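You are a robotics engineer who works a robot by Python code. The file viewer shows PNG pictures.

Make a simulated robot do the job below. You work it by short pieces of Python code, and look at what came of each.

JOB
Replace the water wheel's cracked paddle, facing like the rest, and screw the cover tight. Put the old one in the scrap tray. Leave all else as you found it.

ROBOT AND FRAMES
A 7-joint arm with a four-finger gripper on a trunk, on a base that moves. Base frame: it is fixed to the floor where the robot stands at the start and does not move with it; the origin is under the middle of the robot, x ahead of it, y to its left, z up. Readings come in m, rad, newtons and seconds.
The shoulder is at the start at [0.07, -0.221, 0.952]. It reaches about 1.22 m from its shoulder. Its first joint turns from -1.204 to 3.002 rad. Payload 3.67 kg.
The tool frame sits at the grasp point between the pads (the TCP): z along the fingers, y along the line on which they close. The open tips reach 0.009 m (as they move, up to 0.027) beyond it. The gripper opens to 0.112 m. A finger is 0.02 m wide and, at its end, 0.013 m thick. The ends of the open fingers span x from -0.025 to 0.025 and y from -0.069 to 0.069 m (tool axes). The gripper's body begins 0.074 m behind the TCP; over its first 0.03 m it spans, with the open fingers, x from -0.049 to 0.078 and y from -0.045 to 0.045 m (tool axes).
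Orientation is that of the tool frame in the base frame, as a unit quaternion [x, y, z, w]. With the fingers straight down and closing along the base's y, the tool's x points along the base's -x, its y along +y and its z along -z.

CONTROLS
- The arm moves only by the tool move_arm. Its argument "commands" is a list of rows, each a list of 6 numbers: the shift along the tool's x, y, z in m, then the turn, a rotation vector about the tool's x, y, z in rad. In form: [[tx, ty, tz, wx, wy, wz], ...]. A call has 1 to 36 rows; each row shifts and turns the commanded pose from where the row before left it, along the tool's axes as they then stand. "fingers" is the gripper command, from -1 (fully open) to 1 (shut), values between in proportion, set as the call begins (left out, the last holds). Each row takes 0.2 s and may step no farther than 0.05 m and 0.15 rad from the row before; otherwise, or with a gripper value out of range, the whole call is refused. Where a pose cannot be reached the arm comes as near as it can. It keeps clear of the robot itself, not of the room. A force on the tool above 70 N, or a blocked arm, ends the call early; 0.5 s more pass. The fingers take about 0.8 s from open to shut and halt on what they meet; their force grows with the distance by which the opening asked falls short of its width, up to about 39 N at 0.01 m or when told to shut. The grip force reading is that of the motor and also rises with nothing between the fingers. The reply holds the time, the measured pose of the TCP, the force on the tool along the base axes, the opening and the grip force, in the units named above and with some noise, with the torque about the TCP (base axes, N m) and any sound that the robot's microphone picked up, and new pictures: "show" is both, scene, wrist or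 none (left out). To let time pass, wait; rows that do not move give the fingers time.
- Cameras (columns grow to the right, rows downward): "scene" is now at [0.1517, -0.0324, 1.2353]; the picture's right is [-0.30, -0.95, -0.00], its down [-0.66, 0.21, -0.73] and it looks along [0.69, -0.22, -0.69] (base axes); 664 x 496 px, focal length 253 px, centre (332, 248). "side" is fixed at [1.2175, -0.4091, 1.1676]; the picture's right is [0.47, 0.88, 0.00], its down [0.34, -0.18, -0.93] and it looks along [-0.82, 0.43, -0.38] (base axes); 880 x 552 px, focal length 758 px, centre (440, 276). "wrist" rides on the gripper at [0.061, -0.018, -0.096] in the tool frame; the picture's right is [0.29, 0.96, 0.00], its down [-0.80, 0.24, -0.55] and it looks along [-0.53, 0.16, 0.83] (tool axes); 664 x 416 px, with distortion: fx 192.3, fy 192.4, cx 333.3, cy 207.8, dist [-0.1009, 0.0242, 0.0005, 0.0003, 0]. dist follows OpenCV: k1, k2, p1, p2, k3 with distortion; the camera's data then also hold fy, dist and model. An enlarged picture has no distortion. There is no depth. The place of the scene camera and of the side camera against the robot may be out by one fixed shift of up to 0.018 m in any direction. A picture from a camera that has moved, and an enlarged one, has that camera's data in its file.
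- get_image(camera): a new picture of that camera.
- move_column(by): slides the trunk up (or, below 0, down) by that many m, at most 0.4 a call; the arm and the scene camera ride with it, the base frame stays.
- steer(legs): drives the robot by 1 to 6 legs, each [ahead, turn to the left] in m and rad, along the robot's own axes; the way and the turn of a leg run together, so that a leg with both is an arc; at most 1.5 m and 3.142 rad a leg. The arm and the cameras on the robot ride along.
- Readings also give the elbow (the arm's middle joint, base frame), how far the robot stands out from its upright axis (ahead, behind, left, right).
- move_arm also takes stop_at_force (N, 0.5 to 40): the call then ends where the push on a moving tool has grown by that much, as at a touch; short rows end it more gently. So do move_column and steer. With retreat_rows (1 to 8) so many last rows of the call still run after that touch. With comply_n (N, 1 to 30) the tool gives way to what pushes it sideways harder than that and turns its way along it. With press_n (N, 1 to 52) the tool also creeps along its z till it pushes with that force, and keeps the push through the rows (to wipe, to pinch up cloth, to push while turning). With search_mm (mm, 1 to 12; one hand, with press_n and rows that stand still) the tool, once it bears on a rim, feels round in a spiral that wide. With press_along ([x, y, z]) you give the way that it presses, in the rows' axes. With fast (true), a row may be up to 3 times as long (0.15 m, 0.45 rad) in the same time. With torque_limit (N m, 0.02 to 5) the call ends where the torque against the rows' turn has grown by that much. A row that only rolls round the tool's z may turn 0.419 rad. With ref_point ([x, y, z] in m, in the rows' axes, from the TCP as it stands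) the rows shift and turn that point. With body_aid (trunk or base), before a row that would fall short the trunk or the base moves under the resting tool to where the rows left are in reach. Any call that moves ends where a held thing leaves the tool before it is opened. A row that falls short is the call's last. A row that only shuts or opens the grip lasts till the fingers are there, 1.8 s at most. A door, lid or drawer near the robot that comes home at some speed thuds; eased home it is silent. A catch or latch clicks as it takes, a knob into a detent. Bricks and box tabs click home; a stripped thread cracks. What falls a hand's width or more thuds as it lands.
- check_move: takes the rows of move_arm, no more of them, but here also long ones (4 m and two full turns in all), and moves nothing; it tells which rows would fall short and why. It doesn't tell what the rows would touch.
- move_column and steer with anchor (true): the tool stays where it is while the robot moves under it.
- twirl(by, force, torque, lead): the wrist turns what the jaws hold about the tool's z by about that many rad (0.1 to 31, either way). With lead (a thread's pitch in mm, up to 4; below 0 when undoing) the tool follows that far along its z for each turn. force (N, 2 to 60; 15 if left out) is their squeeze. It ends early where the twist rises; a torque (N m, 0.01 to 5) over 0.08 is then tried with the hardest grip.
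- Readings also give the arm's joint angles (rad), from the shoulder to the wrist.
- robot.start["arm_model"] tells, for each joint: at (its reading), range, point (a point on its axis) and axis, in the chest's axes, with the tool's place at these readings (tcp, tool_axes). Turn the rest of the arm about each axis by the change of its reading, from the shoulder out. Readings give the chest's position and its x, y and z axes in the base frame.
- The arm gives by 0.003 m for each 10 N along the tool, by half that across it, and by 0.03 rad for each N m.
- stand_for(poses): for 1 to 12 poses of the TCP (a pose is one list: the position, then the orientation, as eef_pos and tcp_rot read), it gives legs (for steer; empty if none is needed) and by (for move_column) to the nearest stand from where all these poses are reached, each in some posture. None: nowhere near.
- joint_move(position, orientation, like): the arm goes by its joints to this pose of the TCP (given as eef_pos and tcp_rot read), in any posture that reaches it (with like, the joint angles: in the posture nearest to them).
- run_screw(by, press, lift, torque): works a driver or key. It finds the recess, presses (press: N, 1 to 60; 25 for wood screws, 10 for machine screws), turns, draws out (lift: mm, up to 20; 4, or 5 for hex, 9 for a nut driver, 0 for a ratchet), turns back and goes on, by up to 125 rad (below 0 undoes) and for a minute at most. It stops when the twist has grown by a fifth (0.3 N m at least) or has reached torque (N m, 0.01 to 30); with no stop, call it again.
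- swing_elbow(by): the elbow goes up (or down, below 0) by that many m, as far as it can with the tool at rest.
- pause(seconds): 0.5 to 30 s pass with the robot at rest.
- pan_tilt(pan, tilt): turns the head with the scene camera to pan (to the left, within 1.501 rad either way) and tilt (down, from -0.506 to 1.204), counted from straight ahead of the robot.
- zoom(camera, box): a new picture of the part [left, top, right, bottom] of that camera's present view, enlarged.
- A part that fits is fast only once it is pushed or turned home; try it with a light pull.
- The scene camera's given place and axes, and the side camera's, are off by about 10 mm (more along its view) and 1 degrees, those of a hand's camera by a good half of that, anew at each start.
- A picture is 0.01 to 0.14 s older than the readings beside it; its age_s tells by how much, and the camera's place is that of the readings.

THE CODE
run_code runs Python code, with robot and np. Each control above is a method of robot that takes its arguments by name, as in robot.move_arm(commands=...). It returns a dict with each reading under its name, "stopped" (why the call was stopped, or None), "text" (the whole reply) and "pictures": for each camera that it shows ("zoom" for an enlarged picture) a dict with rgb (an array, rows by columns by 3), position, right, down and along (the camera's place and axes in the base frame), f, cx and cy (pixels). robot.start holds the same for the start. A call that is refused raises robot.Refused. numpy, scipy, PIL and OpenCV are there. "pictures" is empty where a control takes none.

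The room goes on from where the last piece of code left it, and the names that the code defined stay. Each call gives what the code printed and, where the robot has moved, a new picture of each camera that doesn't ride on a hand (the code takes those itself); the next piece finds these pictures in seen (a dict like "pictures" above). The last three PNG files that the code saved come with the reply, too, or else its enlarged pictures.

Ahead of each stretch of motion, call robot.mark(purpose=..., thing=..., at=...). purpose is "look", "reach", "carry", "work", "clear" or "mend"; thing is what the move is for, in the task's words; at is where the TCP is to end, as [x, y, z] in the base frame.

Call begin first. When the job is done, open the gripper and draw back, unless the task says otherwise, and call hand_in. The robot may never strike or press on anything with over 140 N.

Request:
begin()

```text
The code runs in /workdir/runs/start0.
time: 0.0
eef_pos: [0.6648, -0.3115, 1.037]
tcp_rot: [0.0, 1.0, 0.0, 0.0]
force: [-0.8, -0.1, -0.7]
moment: [-0.01, 0.01, -0.02]
gripper_width: 0.112
grip_force: 0.1
joint angles: [2.916, 0.162, -0.037, 1.815, -0.168, -1.1, 0.003]
elbow: [0.2187, -0.3069, 1.4456]
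trunk travel left (down, up): [-0.4, 0.44]
robot x, y, heading: [0.0034, -0.0023, 0.0]
stands out: [0.714, 0.28, 0.3, 0.39]
chest position: [0.0003, -0.0005, 0.9516]
chest axes: [[1.0, 0.0, -0.0001], [0.0, 1.0, 0.0004], [0.0001, -0.0004, 1.0]]
head pan, tilt: [-0.305, 0.759]
at 0 s; pictures: scene, side
```

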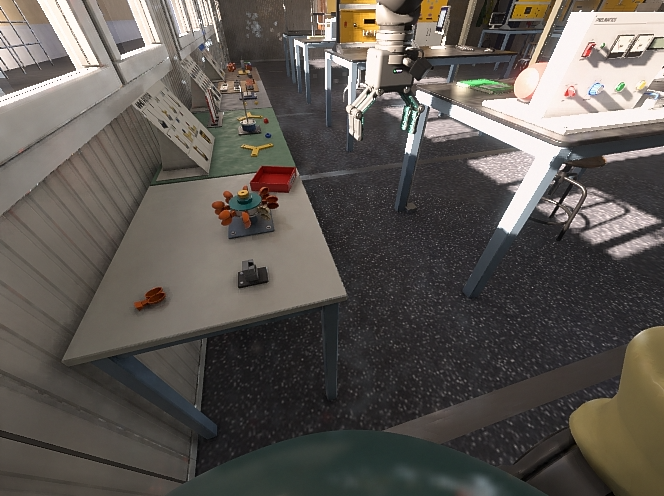

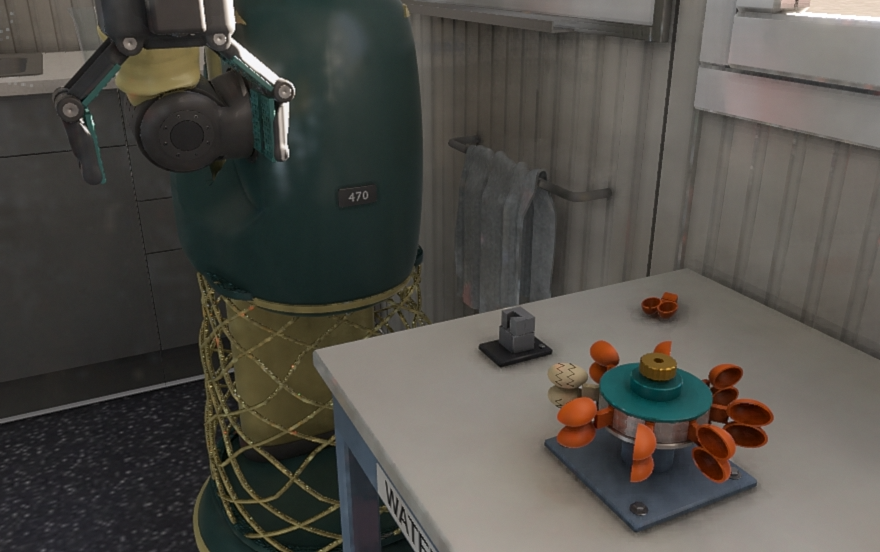

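```python
from PIL import Image
import json
def save(p,name): Image.fromarray(p['rgb']).save(name)
print({k:v for k,v in robot.start.items() if k not in('pictures',)})
for k,p in robot.start['pictures'].items(): print(k,{a:b for a,b in p.items() if a!='rgb'})
z1=robot.zoom(camera='side',box=[530,320,790,540])
z2=robot.zoom(camera='side',box=[460,270,700,390])
z3=robot.zoom(camera='scene',box=[190,155,310,250])
for i,z in enumerate([z1,z2,z3]):
    p=z['pictures']['zoom']; print({a:b for a,b in p.items() if a!='rgb'},p['rgb'].shape); save(p,f'z{i}.png')
```

```text
{'stopped': None, 'text': 'time: 0.0\neef_pos: [0.6648, -0.3115, 1.037]\ntcp_rot: [0.0, 1.0, 0.0, 0.0]\nforce: [-0.8, -0.1, -0.7]\nmoment: [-0.01, 0.01, -0.02]\ngripper_width: 0.112\ngrip_force: 0.1\njoint angles: [2.916, 0.162, -0.037, 1.815, -0.168, -1.1, 0.003]\nelbow: [0.2187, -0.3069, 1.4456]\ntrunk travel left (down, up): [-0.4, 0.44]\nrobot x, y, heading: [0.0034, -0.0023, 0.0]\nstands out: [0.714, 0.28, 0.3, 0.39]\nchest position: [0.0003, -0.0005, 0.9516]\nchest axes: [[1.0, 0.0, -0.0001], [0.0, 1.0, 0.0004], [0.0001, -0.0004, 1.0]]\nhead pan, tilt: [-0.305, 0.759]', 'time': 0.0, 'eef_pos': [0.6648, -0.3115, 1.037], 'tcp_rot': [0.0, 1.0, 0.0, 0.0], 'force': [-0.8, -0.1, -0.7], 'moment': [-0.01, 0.01, -0.02], 'gripper_width': 0.112, 'grip_force': 0.1, 'joint angles': [2.916, 0.162, -0.037, 1.815, -0.168, -1.1, 0.003], 'elbow': [0.2187, -0.3069, 1.4456], 'trunk travel left (down, up)': [-0.4, 0.44], 'robot x, y, heading': [0.0034, -0.0023, 0.0], 'stands out': [0.714, 0.28, 0.3, 0.39], 'chest position': [0.0003, -0.0005, 0.9516], 'chest axes': [[1.0, 0.0, -0.0001], [0.0, 1.0, 0.0004], [0.0001, -0.0004, 1.0]], 'head pan, tilt': [-0.305, 0.759], 'arm_model': {'at': [2.91662, 0.16249, -0.03718, 1.81479, -0.16842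, -1.09921, 0.00367], 'range': [[-1.15192, 2.96706], [-0.40143, 2.56563], [-2.56563, 2.56563], [0.03491, 2.51327], [-2.86234, 2.86234], [-2.00713, 2.00713], [-3.00197, 3.00197]], 'point': [[0.0699, -0.1358, 0.0001], [0.0699, -0.2211, 0.0002], [0.1042, -0.2463, 0.1503], [0.2198, -0.3064, 0.4921], [0.3731, -0.312, 0.4544], [0.6638, -0.3109, 0.3062], [0.6639, -0.3109, 0.2512]], 'axis': [[0.0, -1.0, 0.0004], [0.9748, -0.0001, -0.2229], [0.22, -0.1615, 0.962], [0.0722, 0.9862, 0.149], [0.8909, 0.0034, -0.4542], [0.004, -1.0, 0.0003], [0.0002, -0.0003, -1.0]], 'slides': [False, False, False, False, False, False, False], 'tcp': [0.6639, -0.3109, 0.0847], 'tool_axes': [[-1.0, -0.0003, -0.0002], [-0.0003, 1.0, -0.0003], [0.0002, -0.0003, -1.0]]}}
scene {'position': array([ 0.1517, -0.0324,  1.2353]), 'right': array([-3.002e-01, -9.539e-01, -3.000e-04]), 'down': array([-0.6565,  0.2069, -0.7254]), 'along': array([ 0.692 , -0.2176, -0.6883]), 'f': 253.1, 'cx': 332.0, 'cy': 248.0, 'age_s': 0.139}
wrist {'position': array([ 0.6039, -0.331 ,  1.1327]), 'right': array([-2.897e-01,  9.571e-01, -2.000e-04]), 'down': array([0.7971, 0.2414, 0.5535]), 'along': array([ 0.5298,  0.1602, -0.8329]), 'f': 192.3, 'cx': 333.3, 'cy': 207.8, 'fy': 192.4, 'dist': array([-0.1009,  0.0242,  0.0005,  0.0003,  0.    ]), 'model': 'radial', 'age_s': 0.11}
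side {'position': array([ 1.2175, -0.4091,  1.1676]), 'right': array([0.4659, 0.8848, 0.    ]), 'down': array([ 0.3359, -0.1768, -0.9252]), 'along': array([-0.8186,  0.431 , -0.3796]), 'f': 758.3, 'cx': 440.0, 'cy': 276.0, 'age_s': 0.125}
{'position': array([ 1.2175, -0.4091,  1.1676]), 'right': array([0.4659, 0.8848, 0.    ]), 'down': array([ 0.3359, -0.1768, -0.9252]), 'along': array([-0.8186,  0.431 , -0.3796]), 'f': 1902.7, 'cx': -112.0, 'cy': -110.4, 'age_s': 0.125} (552, 880, 3)
{'position': array([ 1.2175, -0.4091,  1.1676]), 'right': array([0.4659, 0.8848, 0.    ]), 'down': array([ 0.3359, -0.1768, -0.9252]), 'along': array([-0.8186,  0.431 , -0.3796]), 'f': 2780.4, 'cx': -73.3, 'cy': 78.0, 'age_s': 0.125} (552, 880, 3)
{'position': array([ 0.1517, -0.0324,  1.2353]), 'right': array([-3.002e-01, -9.539e-01, -3.000e-04]), 'down': array([-0.6565,  0.2069, -0.7254]), 'along': array([ 0.692 , -0.2176, -0.6883]), 'f': 1321.4, 'cx': 760.1, 'cy': 485.6, 'age_s': 0.139} (496, 664, 3)
at 0 s; pictures: z0.png, z1.png, z2.png
```

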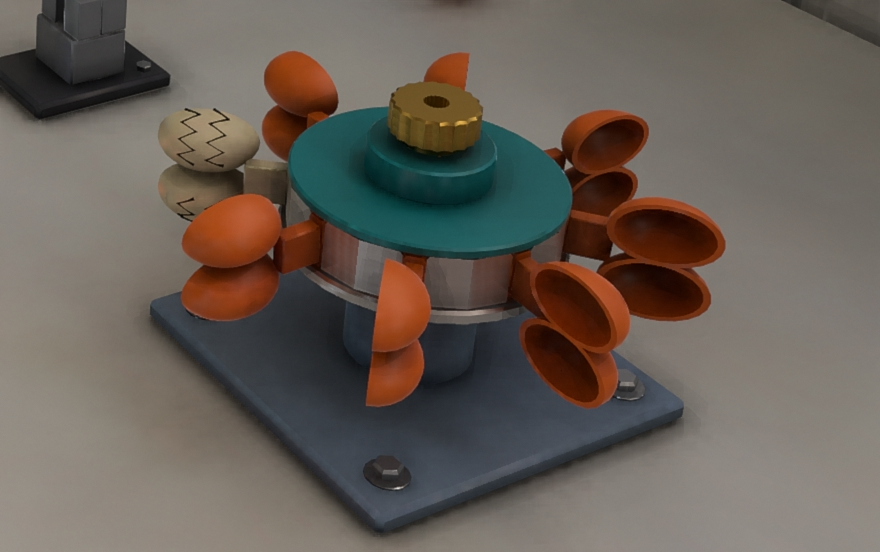

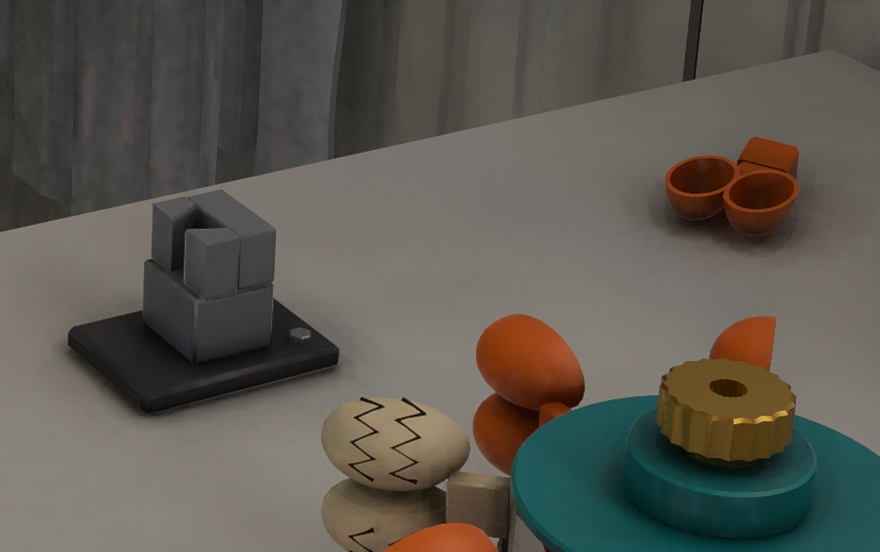

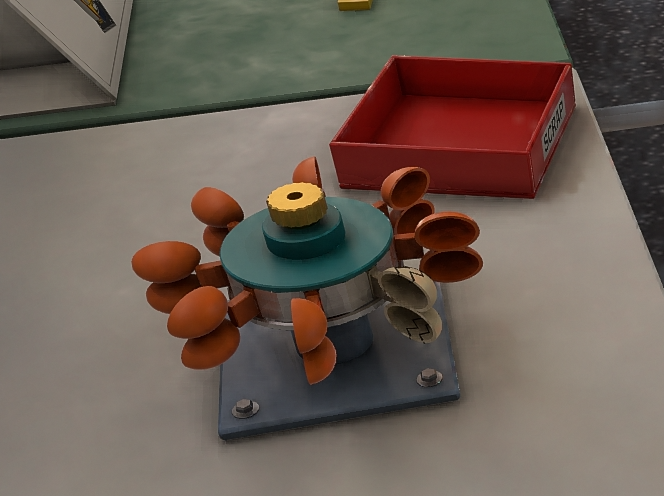

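```python
Z={}
def zoom(cam,box,name):
    z=robot.zoom(camera=cam,box=box); p=z['pictures']['zoom']; save(p,name+'.png'); Z[name]=p; return p
Z['s0']=z1['pictures']['zoom'];Z['s1']=z2['pictures']['zoom'];Z['c0']=z3['pictures']['zoom']
zoom('scene',[120,275,180,320],'c_spare')
zoom('scene',[222,250,282,295],'c_holder')
zoom('side',[620,275,700,325],'s_spare')
```

```text
at 0 s; pictures: c_spare.png, c_holder.png, s_spare.png
```

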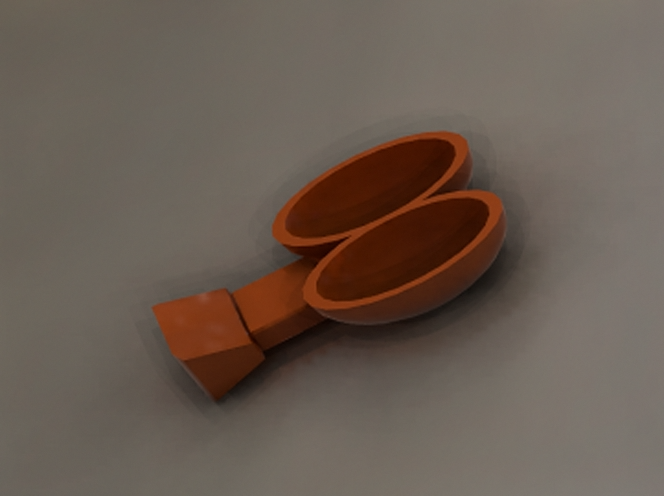

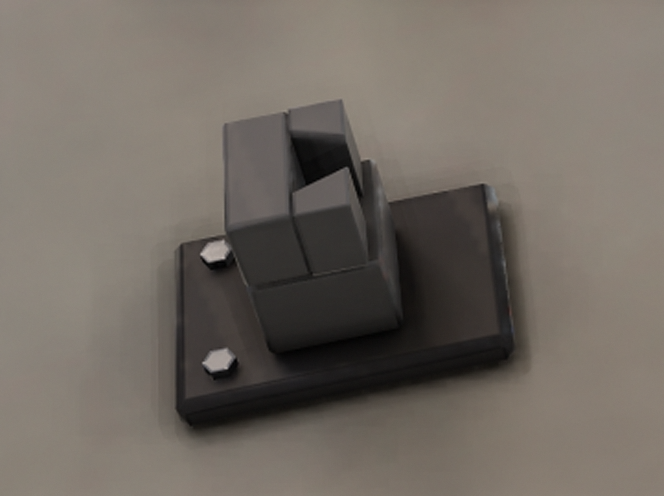

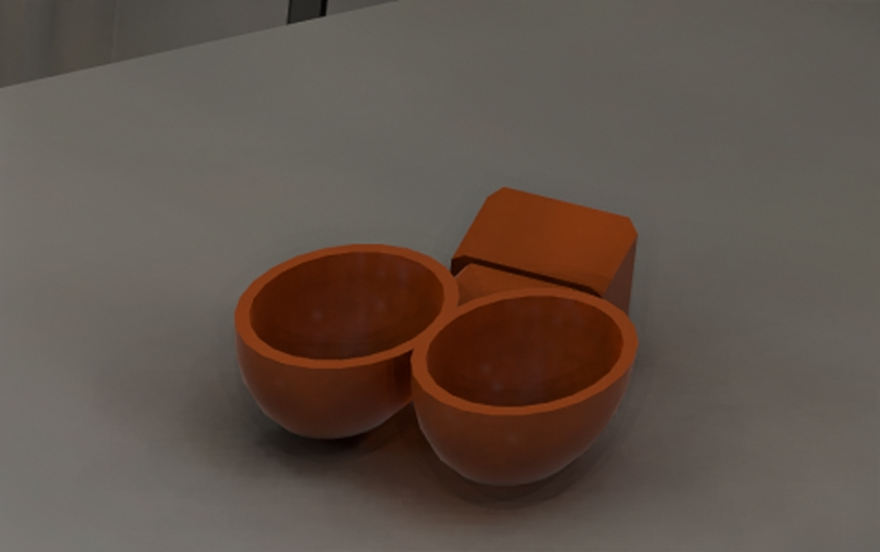

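```python
zoom('side',[455,295,575,370],'s_holder')
zoom('side',[535,335,675,423],'s_crack')
zoom('scene',[205,178,285,238],'c_wheel')
```

```text
at 0 s; pictures: s_holder.png, s_crack.png, c_wheel.png
```

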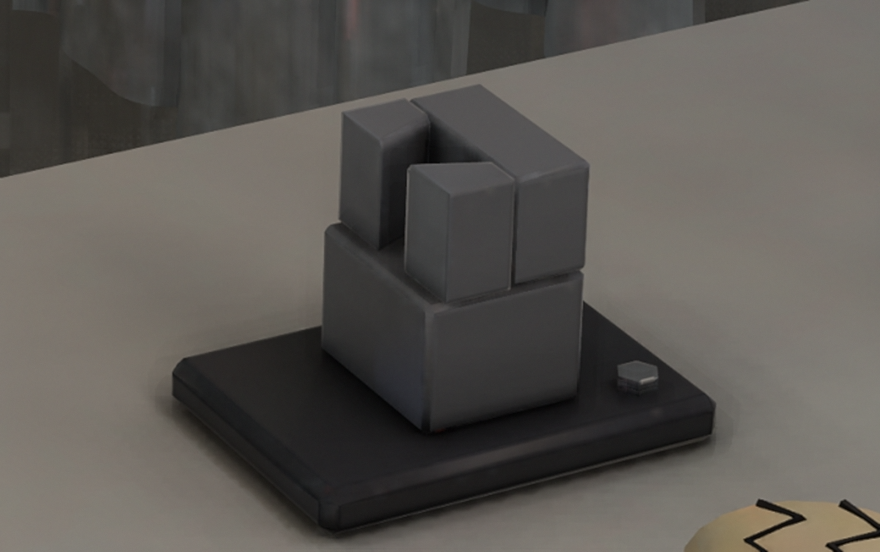

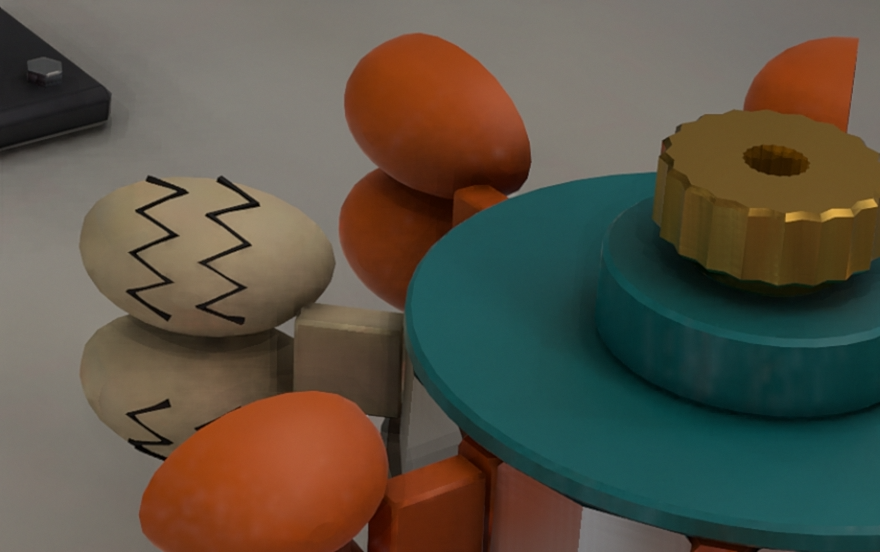

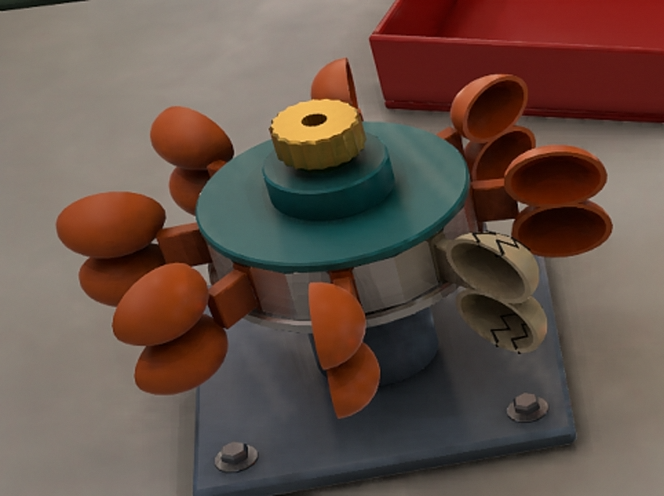

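```python
import cv2
from scipy.spatial.transform import Rotation as R
from scipy.optimize import least_squares
np.set_printoptions(precision=4,suppress=True,linewidth=150)
def ray(p,u,v):
    if 'dist' in p and p.get('dist') is not None:
        K=np.array([[p['f'],0,p['cx']],[0,p.get('fy',p['f']),p['cy']],[0,0,1.]])
        x,y=cv2.undistortPointsIter(np.array([[[u,v]]],float),K,np.array(p['dist'],float),None,None,(3,100,1e-9))[0,0]
    else: x,y=(u-p['cx'])/p['f'],(v-p['cy'])/p['f']
    d=x*np.array(p['right'])+y*np.array(p['down'])+np.array(p['along'])
    return np.array(p['position'],float),d/np.linalg.norm(d)
def tri(*obs):
    A=np.zeros((3,3));b=np.zeros(3);rs=[ray(*o) for o in obs]
    for o,d in rs:
        M=np.eye(3)-np.outer(d,d);A+=M;b+=M@o
    X=np.linalg.solve(A,b)
    return X,[round(float(np.linalg.norm(np.cross(X-o,d))),4) for o,d in rs]
def onz(p,u,v,z):
    o,d=ray(p,u,v);return o+d*(z-o[2])/d[2]
print('nut top',tri((Z['s_crack'],776,159),(Z['c_wheel'],314,120)))
print('holder top corner(+x,+y)',tri((Z['s_holder'],588,163),(Z['c_holder'],224,124)))
print('holder top corner(-x,+y)',tri((Z['s_holder'],481,85),(Z['c_holder'],228,222)))
print('holder top (+x,-y)',tri((Z['s_holder'],449,194),(Z['c_holder'],342,99)))
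print('holder top (-x,-y)',tri((Z['s_holder'],342,112),(Z['c_holder'],359,203)))
print('holder bolt',tri((Z['s_holder'],637,370),(Z['c_holder'],216,250)))
print('cup A',tri((Z['s_spare'],347,304),(Z['c_spare'],405,250)))
print('cup B',tri((Z['s_spare'],524,352),(Z['c_spare'],371,189)))
print('table corner', tri((robot.start['pictures']['side'],314,350),(robot.start['pictures']['scene'],346,294)))
print('table corner2', tri((robot.start['pictures']['side'],689,268),(robot.start['pictures']['scene'],62,360)))
p=robot.get_image(camera='wrist')['pictures']['wrist'];save(p,'w.png')
```

```text
nut top (array([0.8082, 0.0161, 0.8637]), [0.0035, 0.0035])
holder top corner(+x,+y) (array([0.5966, 0.041 , 0.8092]), [0.0043, 0.0043])
holder top corner(-x,+y) (array([0.5672, 0.0413, 0.8102]), [0.0045, 0.0045])
holder top (+x,-y) (array([0.5964, 0.0165, 0.8094]), [0.0045, 0.0045])
holder top (-x,-y) (array([0.5656, 0.0163, 0.8098]), [0.0037, 0.0037])
holder bolt (array([0.5975, 0.0515, 0.7719]), [0.0042, 0.0042])
cup A (array([0.5744, 0.2316, 0.7775]), [0.0026, 0.0026])
cup B (array([0.593 , 0.2409, 0.7771]), [0.0027, 0.0027])
table corner (array([ 0.472 , -0.1727,  0.7605]), [0.0058, 0.0058])
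table corner2 (array([0.4872, 0.3816, 0.7648]), [0.0014, 0.0014])
at 0 s; pictures: w.png
```

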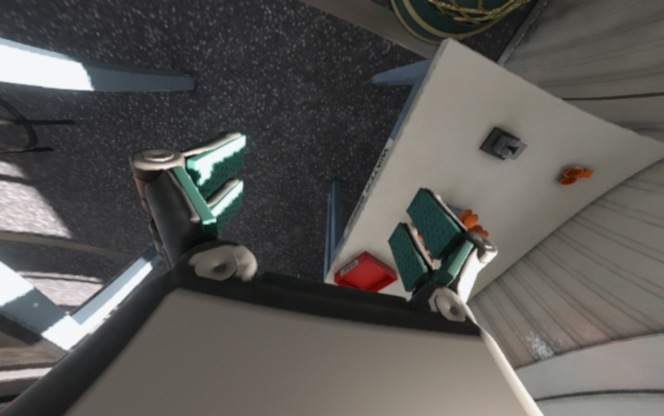

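```python
zoom('side',[20,0,340,200],'s_grip')
zoom('scene',[320,55,450,152],'c_grip')
zoom('wrist',[440,90,640,215],'w_0')
print({a:b for a,b in Z['w_0'].items() if a!='rgb'})
```

```text
{'position': array([ 0.6039, -0.331 ,  1.1327]), 'right': array([-0.2897,  0.9571, -0.0002]), 'down': array([0.7971, 0.2414, 0.5535]), 'along': array([ 0.5298,  0.1602, -0.8329]), 'f': 569.6, 'cx': -326.0, 'cy': 390.9, 'age_s': 0.11}
at 0 s; pictures: s_grip.png, c_grip.png, w_0.png
```

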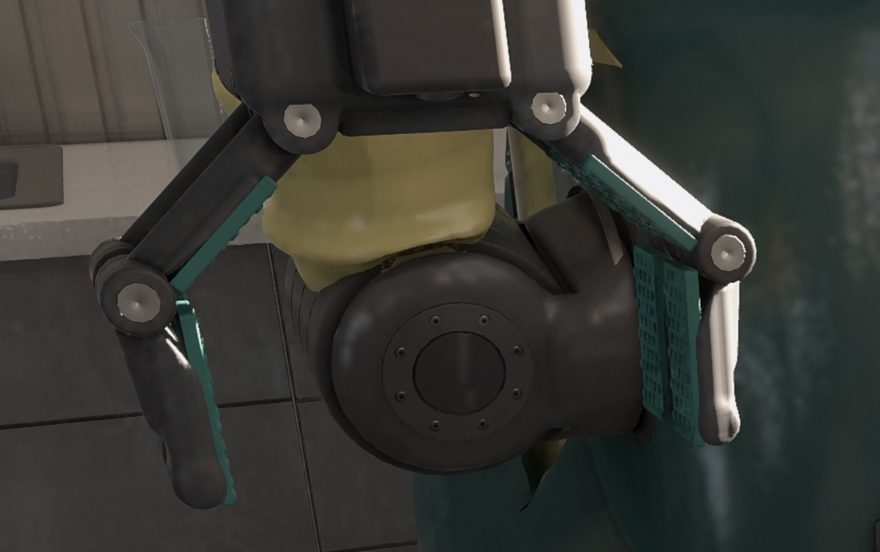

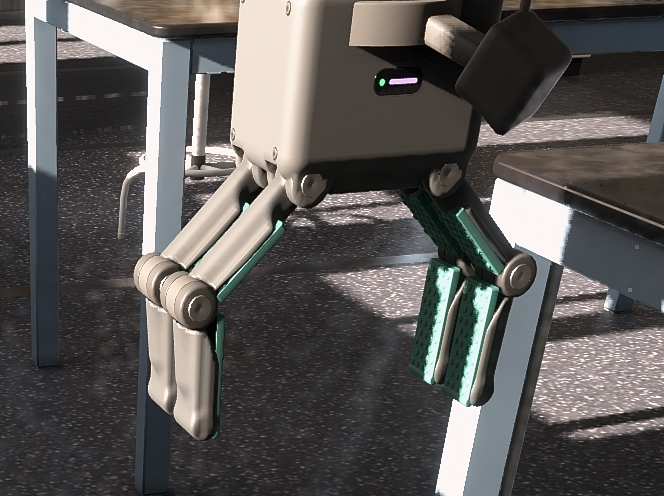

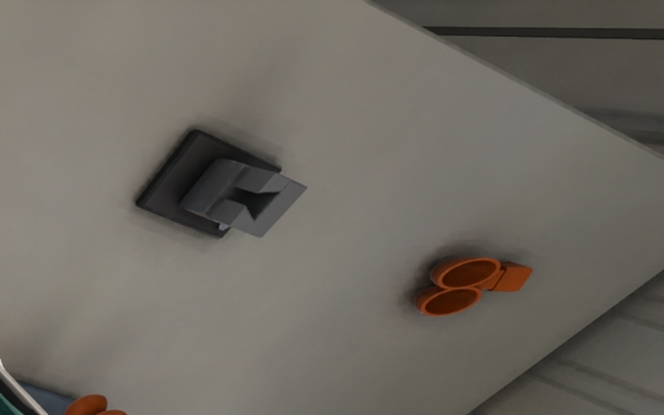

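```python
S=robot.start['pictures']
def proj(p,X):
    X=np.atleast_2d(X)-np.array(p['position'])
    c=np.c_[X@np.array(p['right']),X@np.array(p['down']),X@np.array(p['along'])]
    x,y=c[:,0]/c[:,2],c[:,1]/c[:,2]
    if p.get('dist') is not None:
        k1,k2,p1,p2,k3=p['dist'];r2=x*x+y*y;s=1+k1*r2+k2*r2**2+k3*r2**3
        x,y=x*s+2*p1*x*y+p2*(r2+2*x*x),y*s+p1*(r2+2*y*y)+2*p2*x*y
    return np.c_[p['f']*x+p['cx'],p.get('fy',p['f'])*y+p['cy']]
for n,p in Z.items(): p['cam']={'s':'side','c':'scene','w':'wrist'}[n[0]]
for n,p in S.items(): p['cam']=n; Z[n+'_start']=p
# per-camera correction in camera axes: shift(3), rotvec(3)
CAL={c:np.zeros(6) for c in('side','scene','wrist')}
def cor(p,cal=None):
    c=(cal or CAL)[p['cam']]
    M=np.c_[p['right'],p['down'],p['along']]
    U,_,Vt=np.linalg.svd(M);M=U@Vt
    M2=M@R.from_rotvec(c[3:]).as_matrix()
    q=dict(p);q['position']=np.array(p['position'])+M@c[:3];q['right'],q['down'],q['along']=M2.T
    return q
OBS=[('nut','s_crack',776,159),('nut','c_wheel',314,120),
('hA','s_holder',588,163),('hA','c_holder',224,124),('hA','w_0',261,237),
('hB','s_holder',481,85),('hB','c_holder',228,222),('hB','w_0',307,187),
('hbolt','s_holder',637,370),('hbolt','c_holder',216,250),
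('cupA','s_spare',347,304),('cupA','c_spare',405,250),('cupA','w_0',468,272),
('cupB','s_spare',524,352),('cupB','c_spare',371,189),('cupB','w_0',450,301),
('t1','side_start',314,350),('t1','scene_start',346,294),('t1','wrist_start',446,39),
('t2','side_start',689,268),('t2','scene_start',62,360),
]
def BA(OBS,verbose=True,extra=None):
    ids=sorted({o[0] for o in OBS});cams=list(CAL)
    X0=[tri(*[(cor(Z[o[1]]),o[2],o[3]) for o in OBS if o[0]==i])[0] for i in ids]
    x0=np.r_[np.concatenate([CAL[c] for c in cams]),np.ravel(X0)]
    sig={'side':[.012,.012,.015,.015,.015,.015],'scene':[.012,.012,.015,.015,.015,.015],'wrist':[.004,.004,.005,.008,.008,.008]}
    def f(x):
        cal={c:x[6*i:6*i+6] for i,c in enumerate(cams)};P=dict(zip(ids,x[18:].reshape(-1,3)))
        cc={n:cor(Z[n],cal) for n in {o[1] for o in OBS}}
        r=[]
        for o in OBS:
            p=cc[o[1]];d=np.linalg.norm(P[o[0]]-p['position'])
            s=np.hypot(1.5,0.0004*p['f']/d)
            r+=list((proj(p,P[o[0]])[0]-o[2:4])/s)
        for c in cams:r+=list(cal[c]/sig[c])
        if extra: r+=list(extra(cal,P))
        return np.array(r)
    s=least_squares(f,x0,loss='soft_l1',f_scale=2,x_scale=0.001)
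    for i,c in enumerate(cams):CAL[c]=s.x[6*i:6*i+6]
    P=dict(zip(ids,s.x[18:].reshape(-1,3)))
    if verbose:
        print(CAL);[print(k,v) for k,v in P.items()]
        r=f(s.x)[:2*len(OBS)].reshape(-1,2);print('big res',[(o[:2],e.round(1).tolist()) for o,e in zip(OBS,r) if np.linalg.norm(e)>1.5])
    return P
P=BA(OBS)
def T(*o): return tri(*[(cor(Z[n]),u,v) for n,u,v in o])
print('crack top cup centre-ish',T(('s_crack',205,250),('c_wheel',495,267)))
print('-y paddle?')
print('root corners',T(('s_spare',637,232),('c_spare',153,306)),T(('s_spare',497,189),('c_spare',181,359)))
for n in ['s_crack','s0','c_wheel']:
    p=cor(Z[n]);print(n,'mm/px at nut',1000*((P['nut']-p['position'])@p['along'])/p['f'])
for n in ['s_spare','c_spare']:
    p=cor(Z[n]);print(n,'mm/px at cup',1000*((P['cupA']-p['position'])@p['along'])/p['f'])
```

```text
{'side': array([ 0.0009,  0.0019, -0.0035, -0.0098,  0.0059,  0.0036]), 'scene': array([0.0072, 0.0025, 0.0058, 0.0033, 0.0006, 0.0034]), 'wrist': array([ 0.0008,  0.0004, -0.0007,  0.0034,  0.0028,  0.0004])}
cupA [0.5858 0.23   0.7669]
cupB [0.6046 0.2393 0.7667]
hA [0.6071 0.0373 0.8004]
hB [0.5773 0.0379 0.801 ]
hbolt [0.6078 0.0479 0.7629]
nut [0.8196 0.0103 0.8578]
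t1 [ 0.4812 -0.1772  0.7529]
t2 [0.4982 0.3834 0.7521]
big res []
crack top cup centre-ish (array([ 0.7611, -0.0373,  0.8268]), [0.0006, 0.0006])
-y paddle?
root corners (array([0.586 , 0.2747, 0.7667]), [0.0003, 0.0003]) (array([0.5706, 0.2669, 0.7673]), [0.0003, 0.0003])
s_crack mm/px at nut 0.1323146291230728
s0 mm/px at nut 0.3307761417390067
c_wheel mm/px at nut 0.3380653975012667
s_spare mm/px at cup 0.1139017715697918
c_spare mm/px at cup 0.20053933391734205
at 0 s; pictures: none, as the robot has not moved
```

```python
def rect(p,c,e1,e2,half,px=700,grid=0.01):
    # picture of plane through c; e1 -> right, e2 -> up
    p=cor(p);c,e1,e2=map(lambda a:np.array(a,float),(c,e1,e2))
    s=np.linspace(-half,half,px);A,B=np.meshgrid(s,-s)
    X=c+A.reshape(-1,1)*e1+B.reshape(-1,1)*e2
    uv=proj(p,X).astype(np.float32)
    im=cv2.remap(np.ascontiguousarray(p['rgb']),uv[:,0].reshape(px,px),uv[:,1].reshape(px,px),cv2.INTER_CUBIC)
    im=(255*(im/255.)**0.7).astype(np.uint8)
    if grid:
        ov=im.copy()
        for k in range(-int(half/grid),int(half/grid)+1):
            t=int(round((k*grid+half)/(2*half)*(px-1)))
            col=(255,255,0) if k==0 else (0,255,255)
            cv2.line(ov,(t,0),(t,px),col,1);cv2.line(ov,(0,t),(px,t),col,1)
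        im=cv2.addWeighted(ov,.3,im,.7,0)
    return im
def sv(name,*ims): Image.fromarray(np.hstack(ims)).save(name+'.png')
W_=P['cupB']-P['cupA'];W_[2]=0;W_/=np.linalg.norm(W_);L_=np.cross(W_,[0,0,1]);print(W_,L_)
c=(P['cupA']+P['cupB'])/2
sv('r1',*[rect(Z[n],c-L_*0.01,L_,W_,0.045,600) for n in('c_spare','s_spare','w_0')])
c=P['nut'].copy();c[2]=0.836
sv('r2',*[rect(Z[n],c,[0,-1,0],[1,0,0],0.12,800) for n in('c_wheel','s0')])
```

```text
[0.8976 0.4409 0.    ] [ 0.4409 -0.8976  0.    ]
at 0 s; pictures: r1.png, r2.png
```

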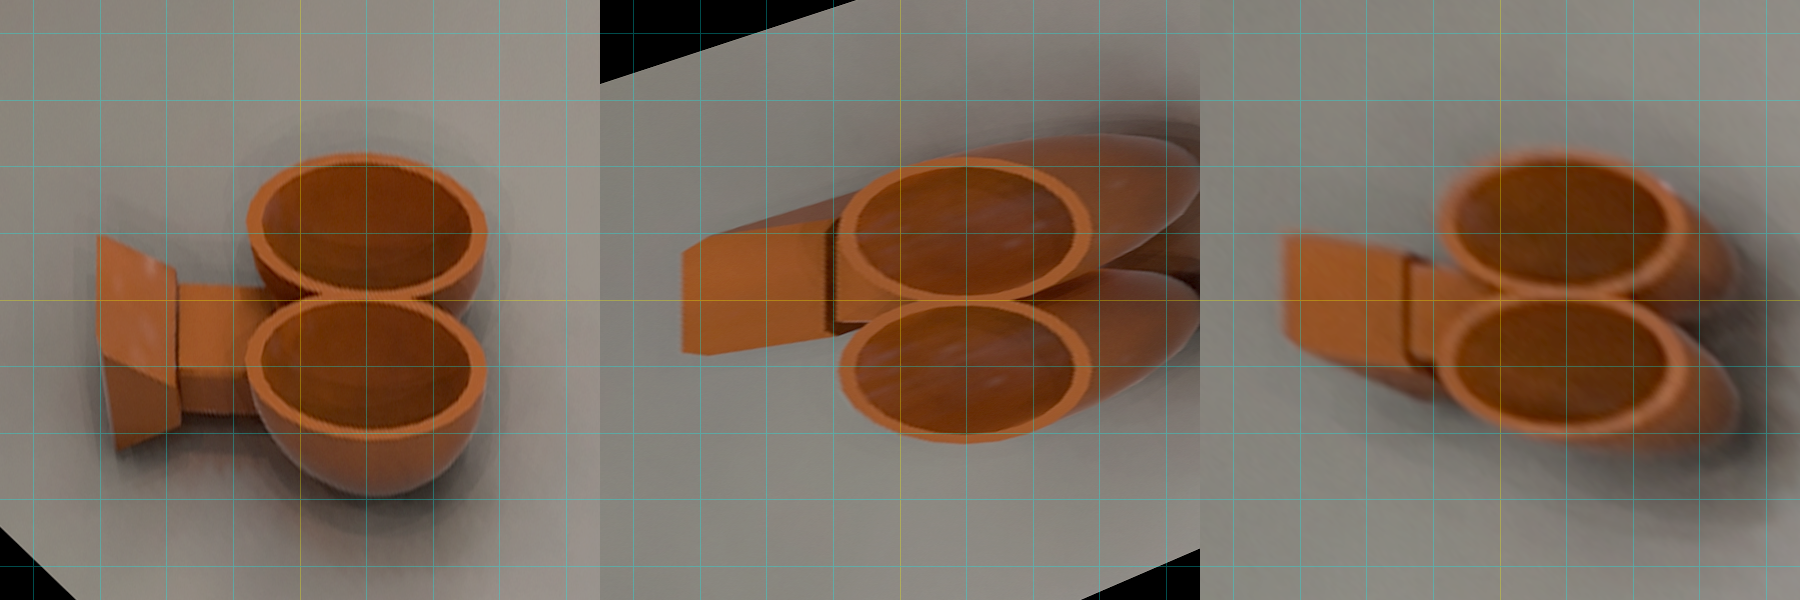

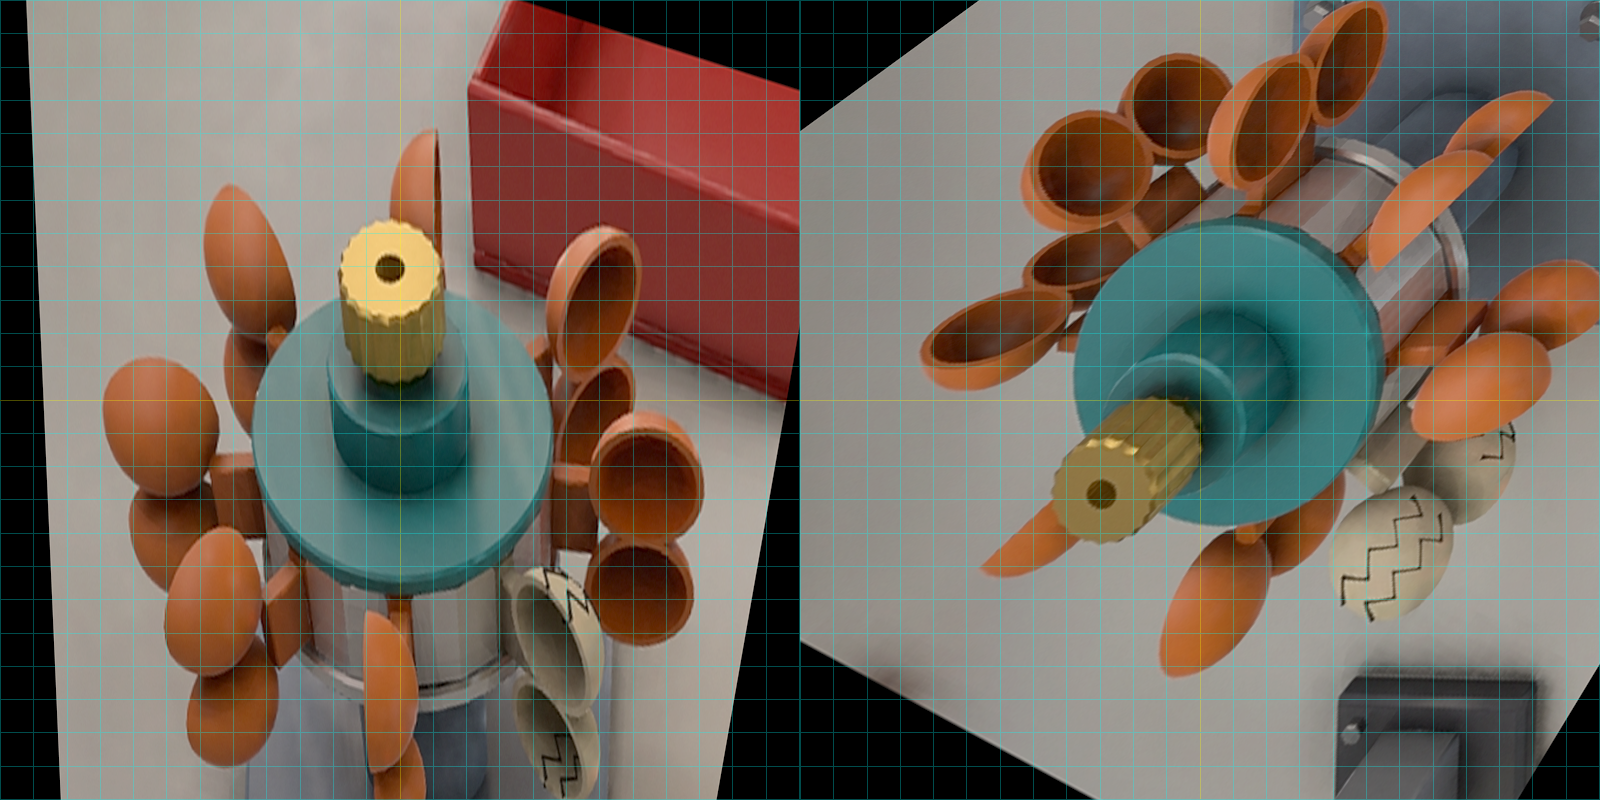

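```python
from scipy.spatial.transform import Slerp
from scipy.interpolate import CubicSpline, PchipInterpolator
LAST=[robot.start]
def rd():
    r=robot.get_image(camera='wrist');return r
def pose(r=None):
    r=r or LAST[0];return np.array(r['eef_pos']),R.from_quat(r['tcp_rot'])
def fw(w): return float(np.clip(1-2*w/0.112,-1,1))
def rows_of(p0,R0,seq):
    rows=[]
    for p,Rr in seq:
        rows.append(np.r_[R0.inv().apply(p-p0),(R0.inv()*Rr).as_rotvec()].round(6).tolist());p0,R0=p,Rr
    return rows
def path(p0,R0,wps,step=0.035,rstep=0.11,nmin=2):
    ps=[p0]+[np.array(w[0],float) for w in wps];Rs=[R0]+[w[1] for w in wps]
    d=[max(np.linalg.norm(ps[i+1]-ps[i])/step,(Rs[i].inv()*Rs[i+1]).magnitude()/rstep,1e-3) for i in range(len(wps))]
    t=np.r_[0,np.cumsum(d)];sp=PchipInterpolator(t,np.array(ps)) if len(wps)>1 else (lambda s:ps[0]+(ps[1]-ps[0])*s/t[-1])
    sl=Slerp(t,R.concatenate(Rs))
    n=max(nmin,int(np.ceil(t[-1]))+1)
    while True:
        w=np.ones(n)
        if n>=3: w[0]=w[-1]=0.5
        if n>=7: w[0]=w[-1]=0.35;w[1]=w[-2]=0.75
        s=np.minimum(np.cumsum(w)/w.sum()*t[-1],t[-1])
        seq=[(np.array(sp(x)),sl(x)) for x in s];rows=rows_of(p0,R0,seq);a=np.array(rows)
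        if np.linalg.norm(a[:,:3],axis=1).max()<0.049 and np.linalg.norm(a[:,3:],axis=1).max()<0.148: return rows,seq
        n+=1
def rep(r):
    LAST[0]=r
    print('t',r['time'],'pos',r['eef_pos'],'rot',r['tcp_rot'],'F',r['force'],'M',r['moment'],'w',r['gripper_width'],'gf',r['grip_force'],'\n q',r['joint angles'],'elbow',r['elbow'],'stopped',r['stopped'])
    known=('time','eef_pos','tcp_rot','force:','moment','gripper_width','grip_force','joint angles','elbow','trunk travel','robot x','stands out','chest','head pan')
    for l in r['text'].split('\n'):
        if not l.startswith(known):print('  >',l)
    return r
def go(wps,w=None,step=0.035,rstep=0.11,hold=0,start=None,**kw):
    p0,R0=start or pose();rows,seq=path(p0,R0,wps,step,rstep);rows+=[[0.]*6]*hold
    assert len(rows)<=36,len(rows)
    if w is not None: kw['fingers']=fw(w)
    return rep(robot.move_arm(commands=rows,**kw))
def snap(cam,name,box=None):
    r=robot.get_image(camera=cam) if box is None else robot.zoom(camera=cam,box=[int(b) for b in box])
    p=list(r['pictures'].values())[0];p['cam']=cam
    p['eef']=(np.array(LAST[0]['eef_pos']),np.array(LAST[0]['tcp_rot']));Z[name]=p;save(p,name+'.png');return p
FULL={'side':(880,552),'scene':(664,496),'wrist':(664,416)}
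def look(cam,name,X,span):
    p=robot.get_image(camera=cam)['pictures'][cam];p['cam']=cam;p=cor(p)
    u,v=proj(p,X)[0];h=span/2*p['f']/((np.array(X)-p['position'])@p['along']);W,H=FULL[cam]
    h=min(h,W/2);k=h*H/W;u=np.clip(u,h,W-h);v=np.clip(v,k,H-k)
    return snap(cam,name,[u-h,v-k,u+h,v+k])
def down(yaw): return R.from_euler('z',yaw,degrees=True)*R.from_quat([0,1,0,0])
print(rd()['text'])
tgt=np.array([0.8196,0.0103,0.945])
print(robot.check_move(commands=path(*pose(),[(tgt,down(0))])[0])['text'])
robot.mark(purpose='reach',thing='cover nut',at=[0.8196,0.0103,0.874])
go([(tgt,down(0))],w=0.055)
snap('wrist','w_1');look('wrist','w_1z',[0.81,0.0,0.835],0.24)
```

```text
taken
every row is in reach
t 3.0 pos [0.8201, 0.0105, 0.9453] rot [0.0, 1.0, 0.001, -0.001] F [-0.5, 0.9, 0.4] M [0.02, -0.04, -0.01] w 0.0548 gf 0.1 
 q [2.529, -0.192, 0.222, 1.393, 0.031, -1.114, 0.278] elbow [0.3886, -0.1153, 1.3493] stopped None
  > joints allow a turn about the tool's z of: [0.175, -3.84]
at 3 s; pictures: scene, side, w_1.png, w_1z.png
```

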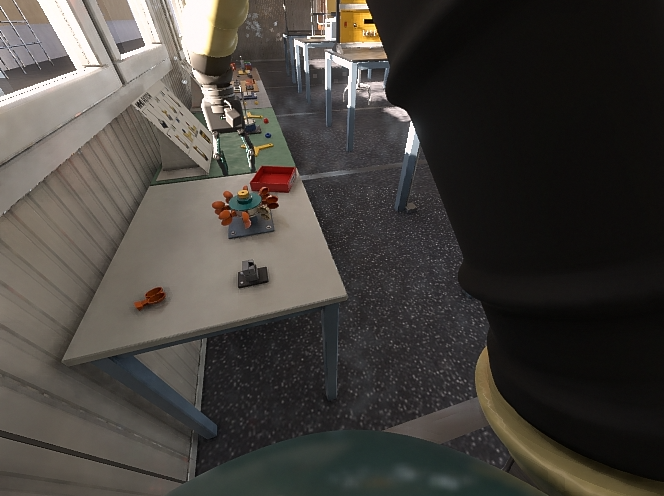

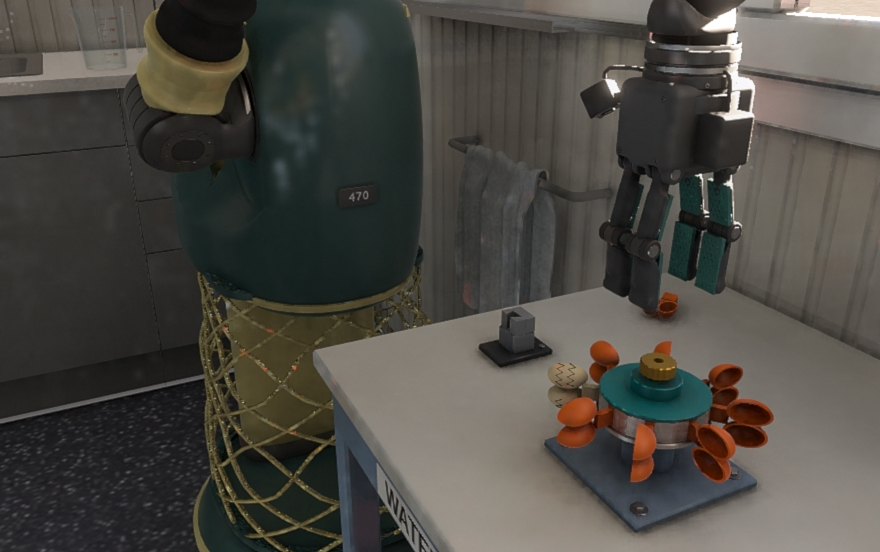

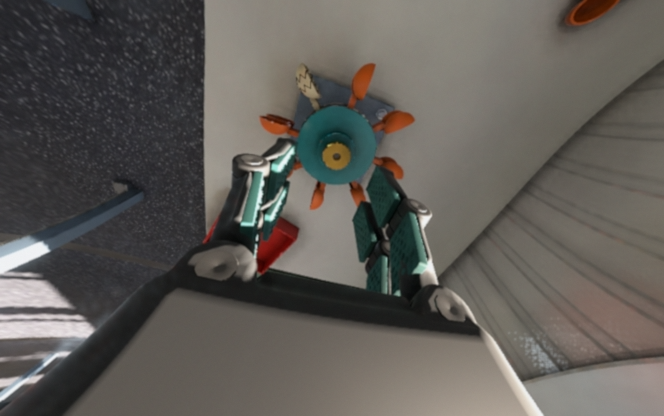

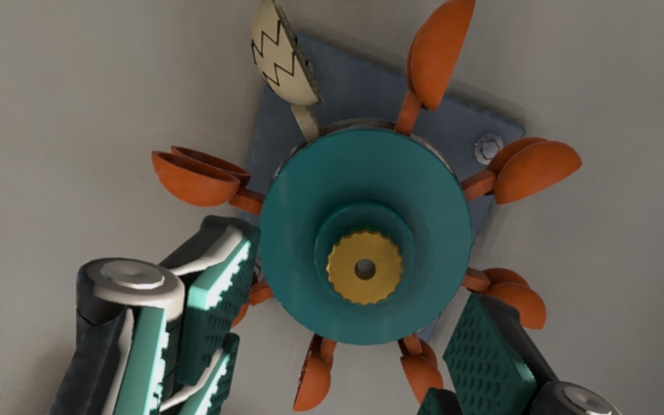

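```python
print(LAST[0]['text'])
p0,R0=pose()
look('side','s_g1',p0+[0,0,0.03],0.22);look('scene','c_g1',p0+[0,0,0.03],0.22)
snap('wrist','w_g1',[170,125,490,325])
for a in (0.5,1.5,-1.5,-3.5):print(a,robot.check_move(commands=[[0,0,0,0,0,a/2]]*2)['text'])
```

```text
time: 3.0
eef_pos: [0.8201, 0.0105, 0.9453]
tcp_rot: [0.0, 1.0, 0.001, -0.001]
force: [-0.5, 0.9, 0.4]
moment: [0.02, -0.04, -0.01]
gripper_width: 0.0548
grip_force: 0.1
joint angles: [2.529, -0.192, 0.222, 1.393, 0.031, -1.114, 0.278]
elbow: [0.3886, -0.1153, 1.3493]
joints allow a turn about the tool's z of: [0.175, -3.84]
trunk travel left (down, up): [-0.4, 0.44]
robot x, y, heading: [0.0034, -0.0023, 0.0]
stands out: [0.881, 0.28, 0.3, 0.3]
chest position: [0.0002, -0.0004, 0.9516]
chest axes: [[1.0, 0.0, 0.0], [0.0, 1.0, 0.0002], [0.0, -0.0002, 1.0]]
head pan, tilt: [-0.305, 0.759]
0.5 every row is in reach
1.5 every row is in reach
-1.5 every row is in reach
-3.5 every row is in reach
at 3 s; pictures: scene, side, s_g1.png, c_g1.png, w_g1.png
```

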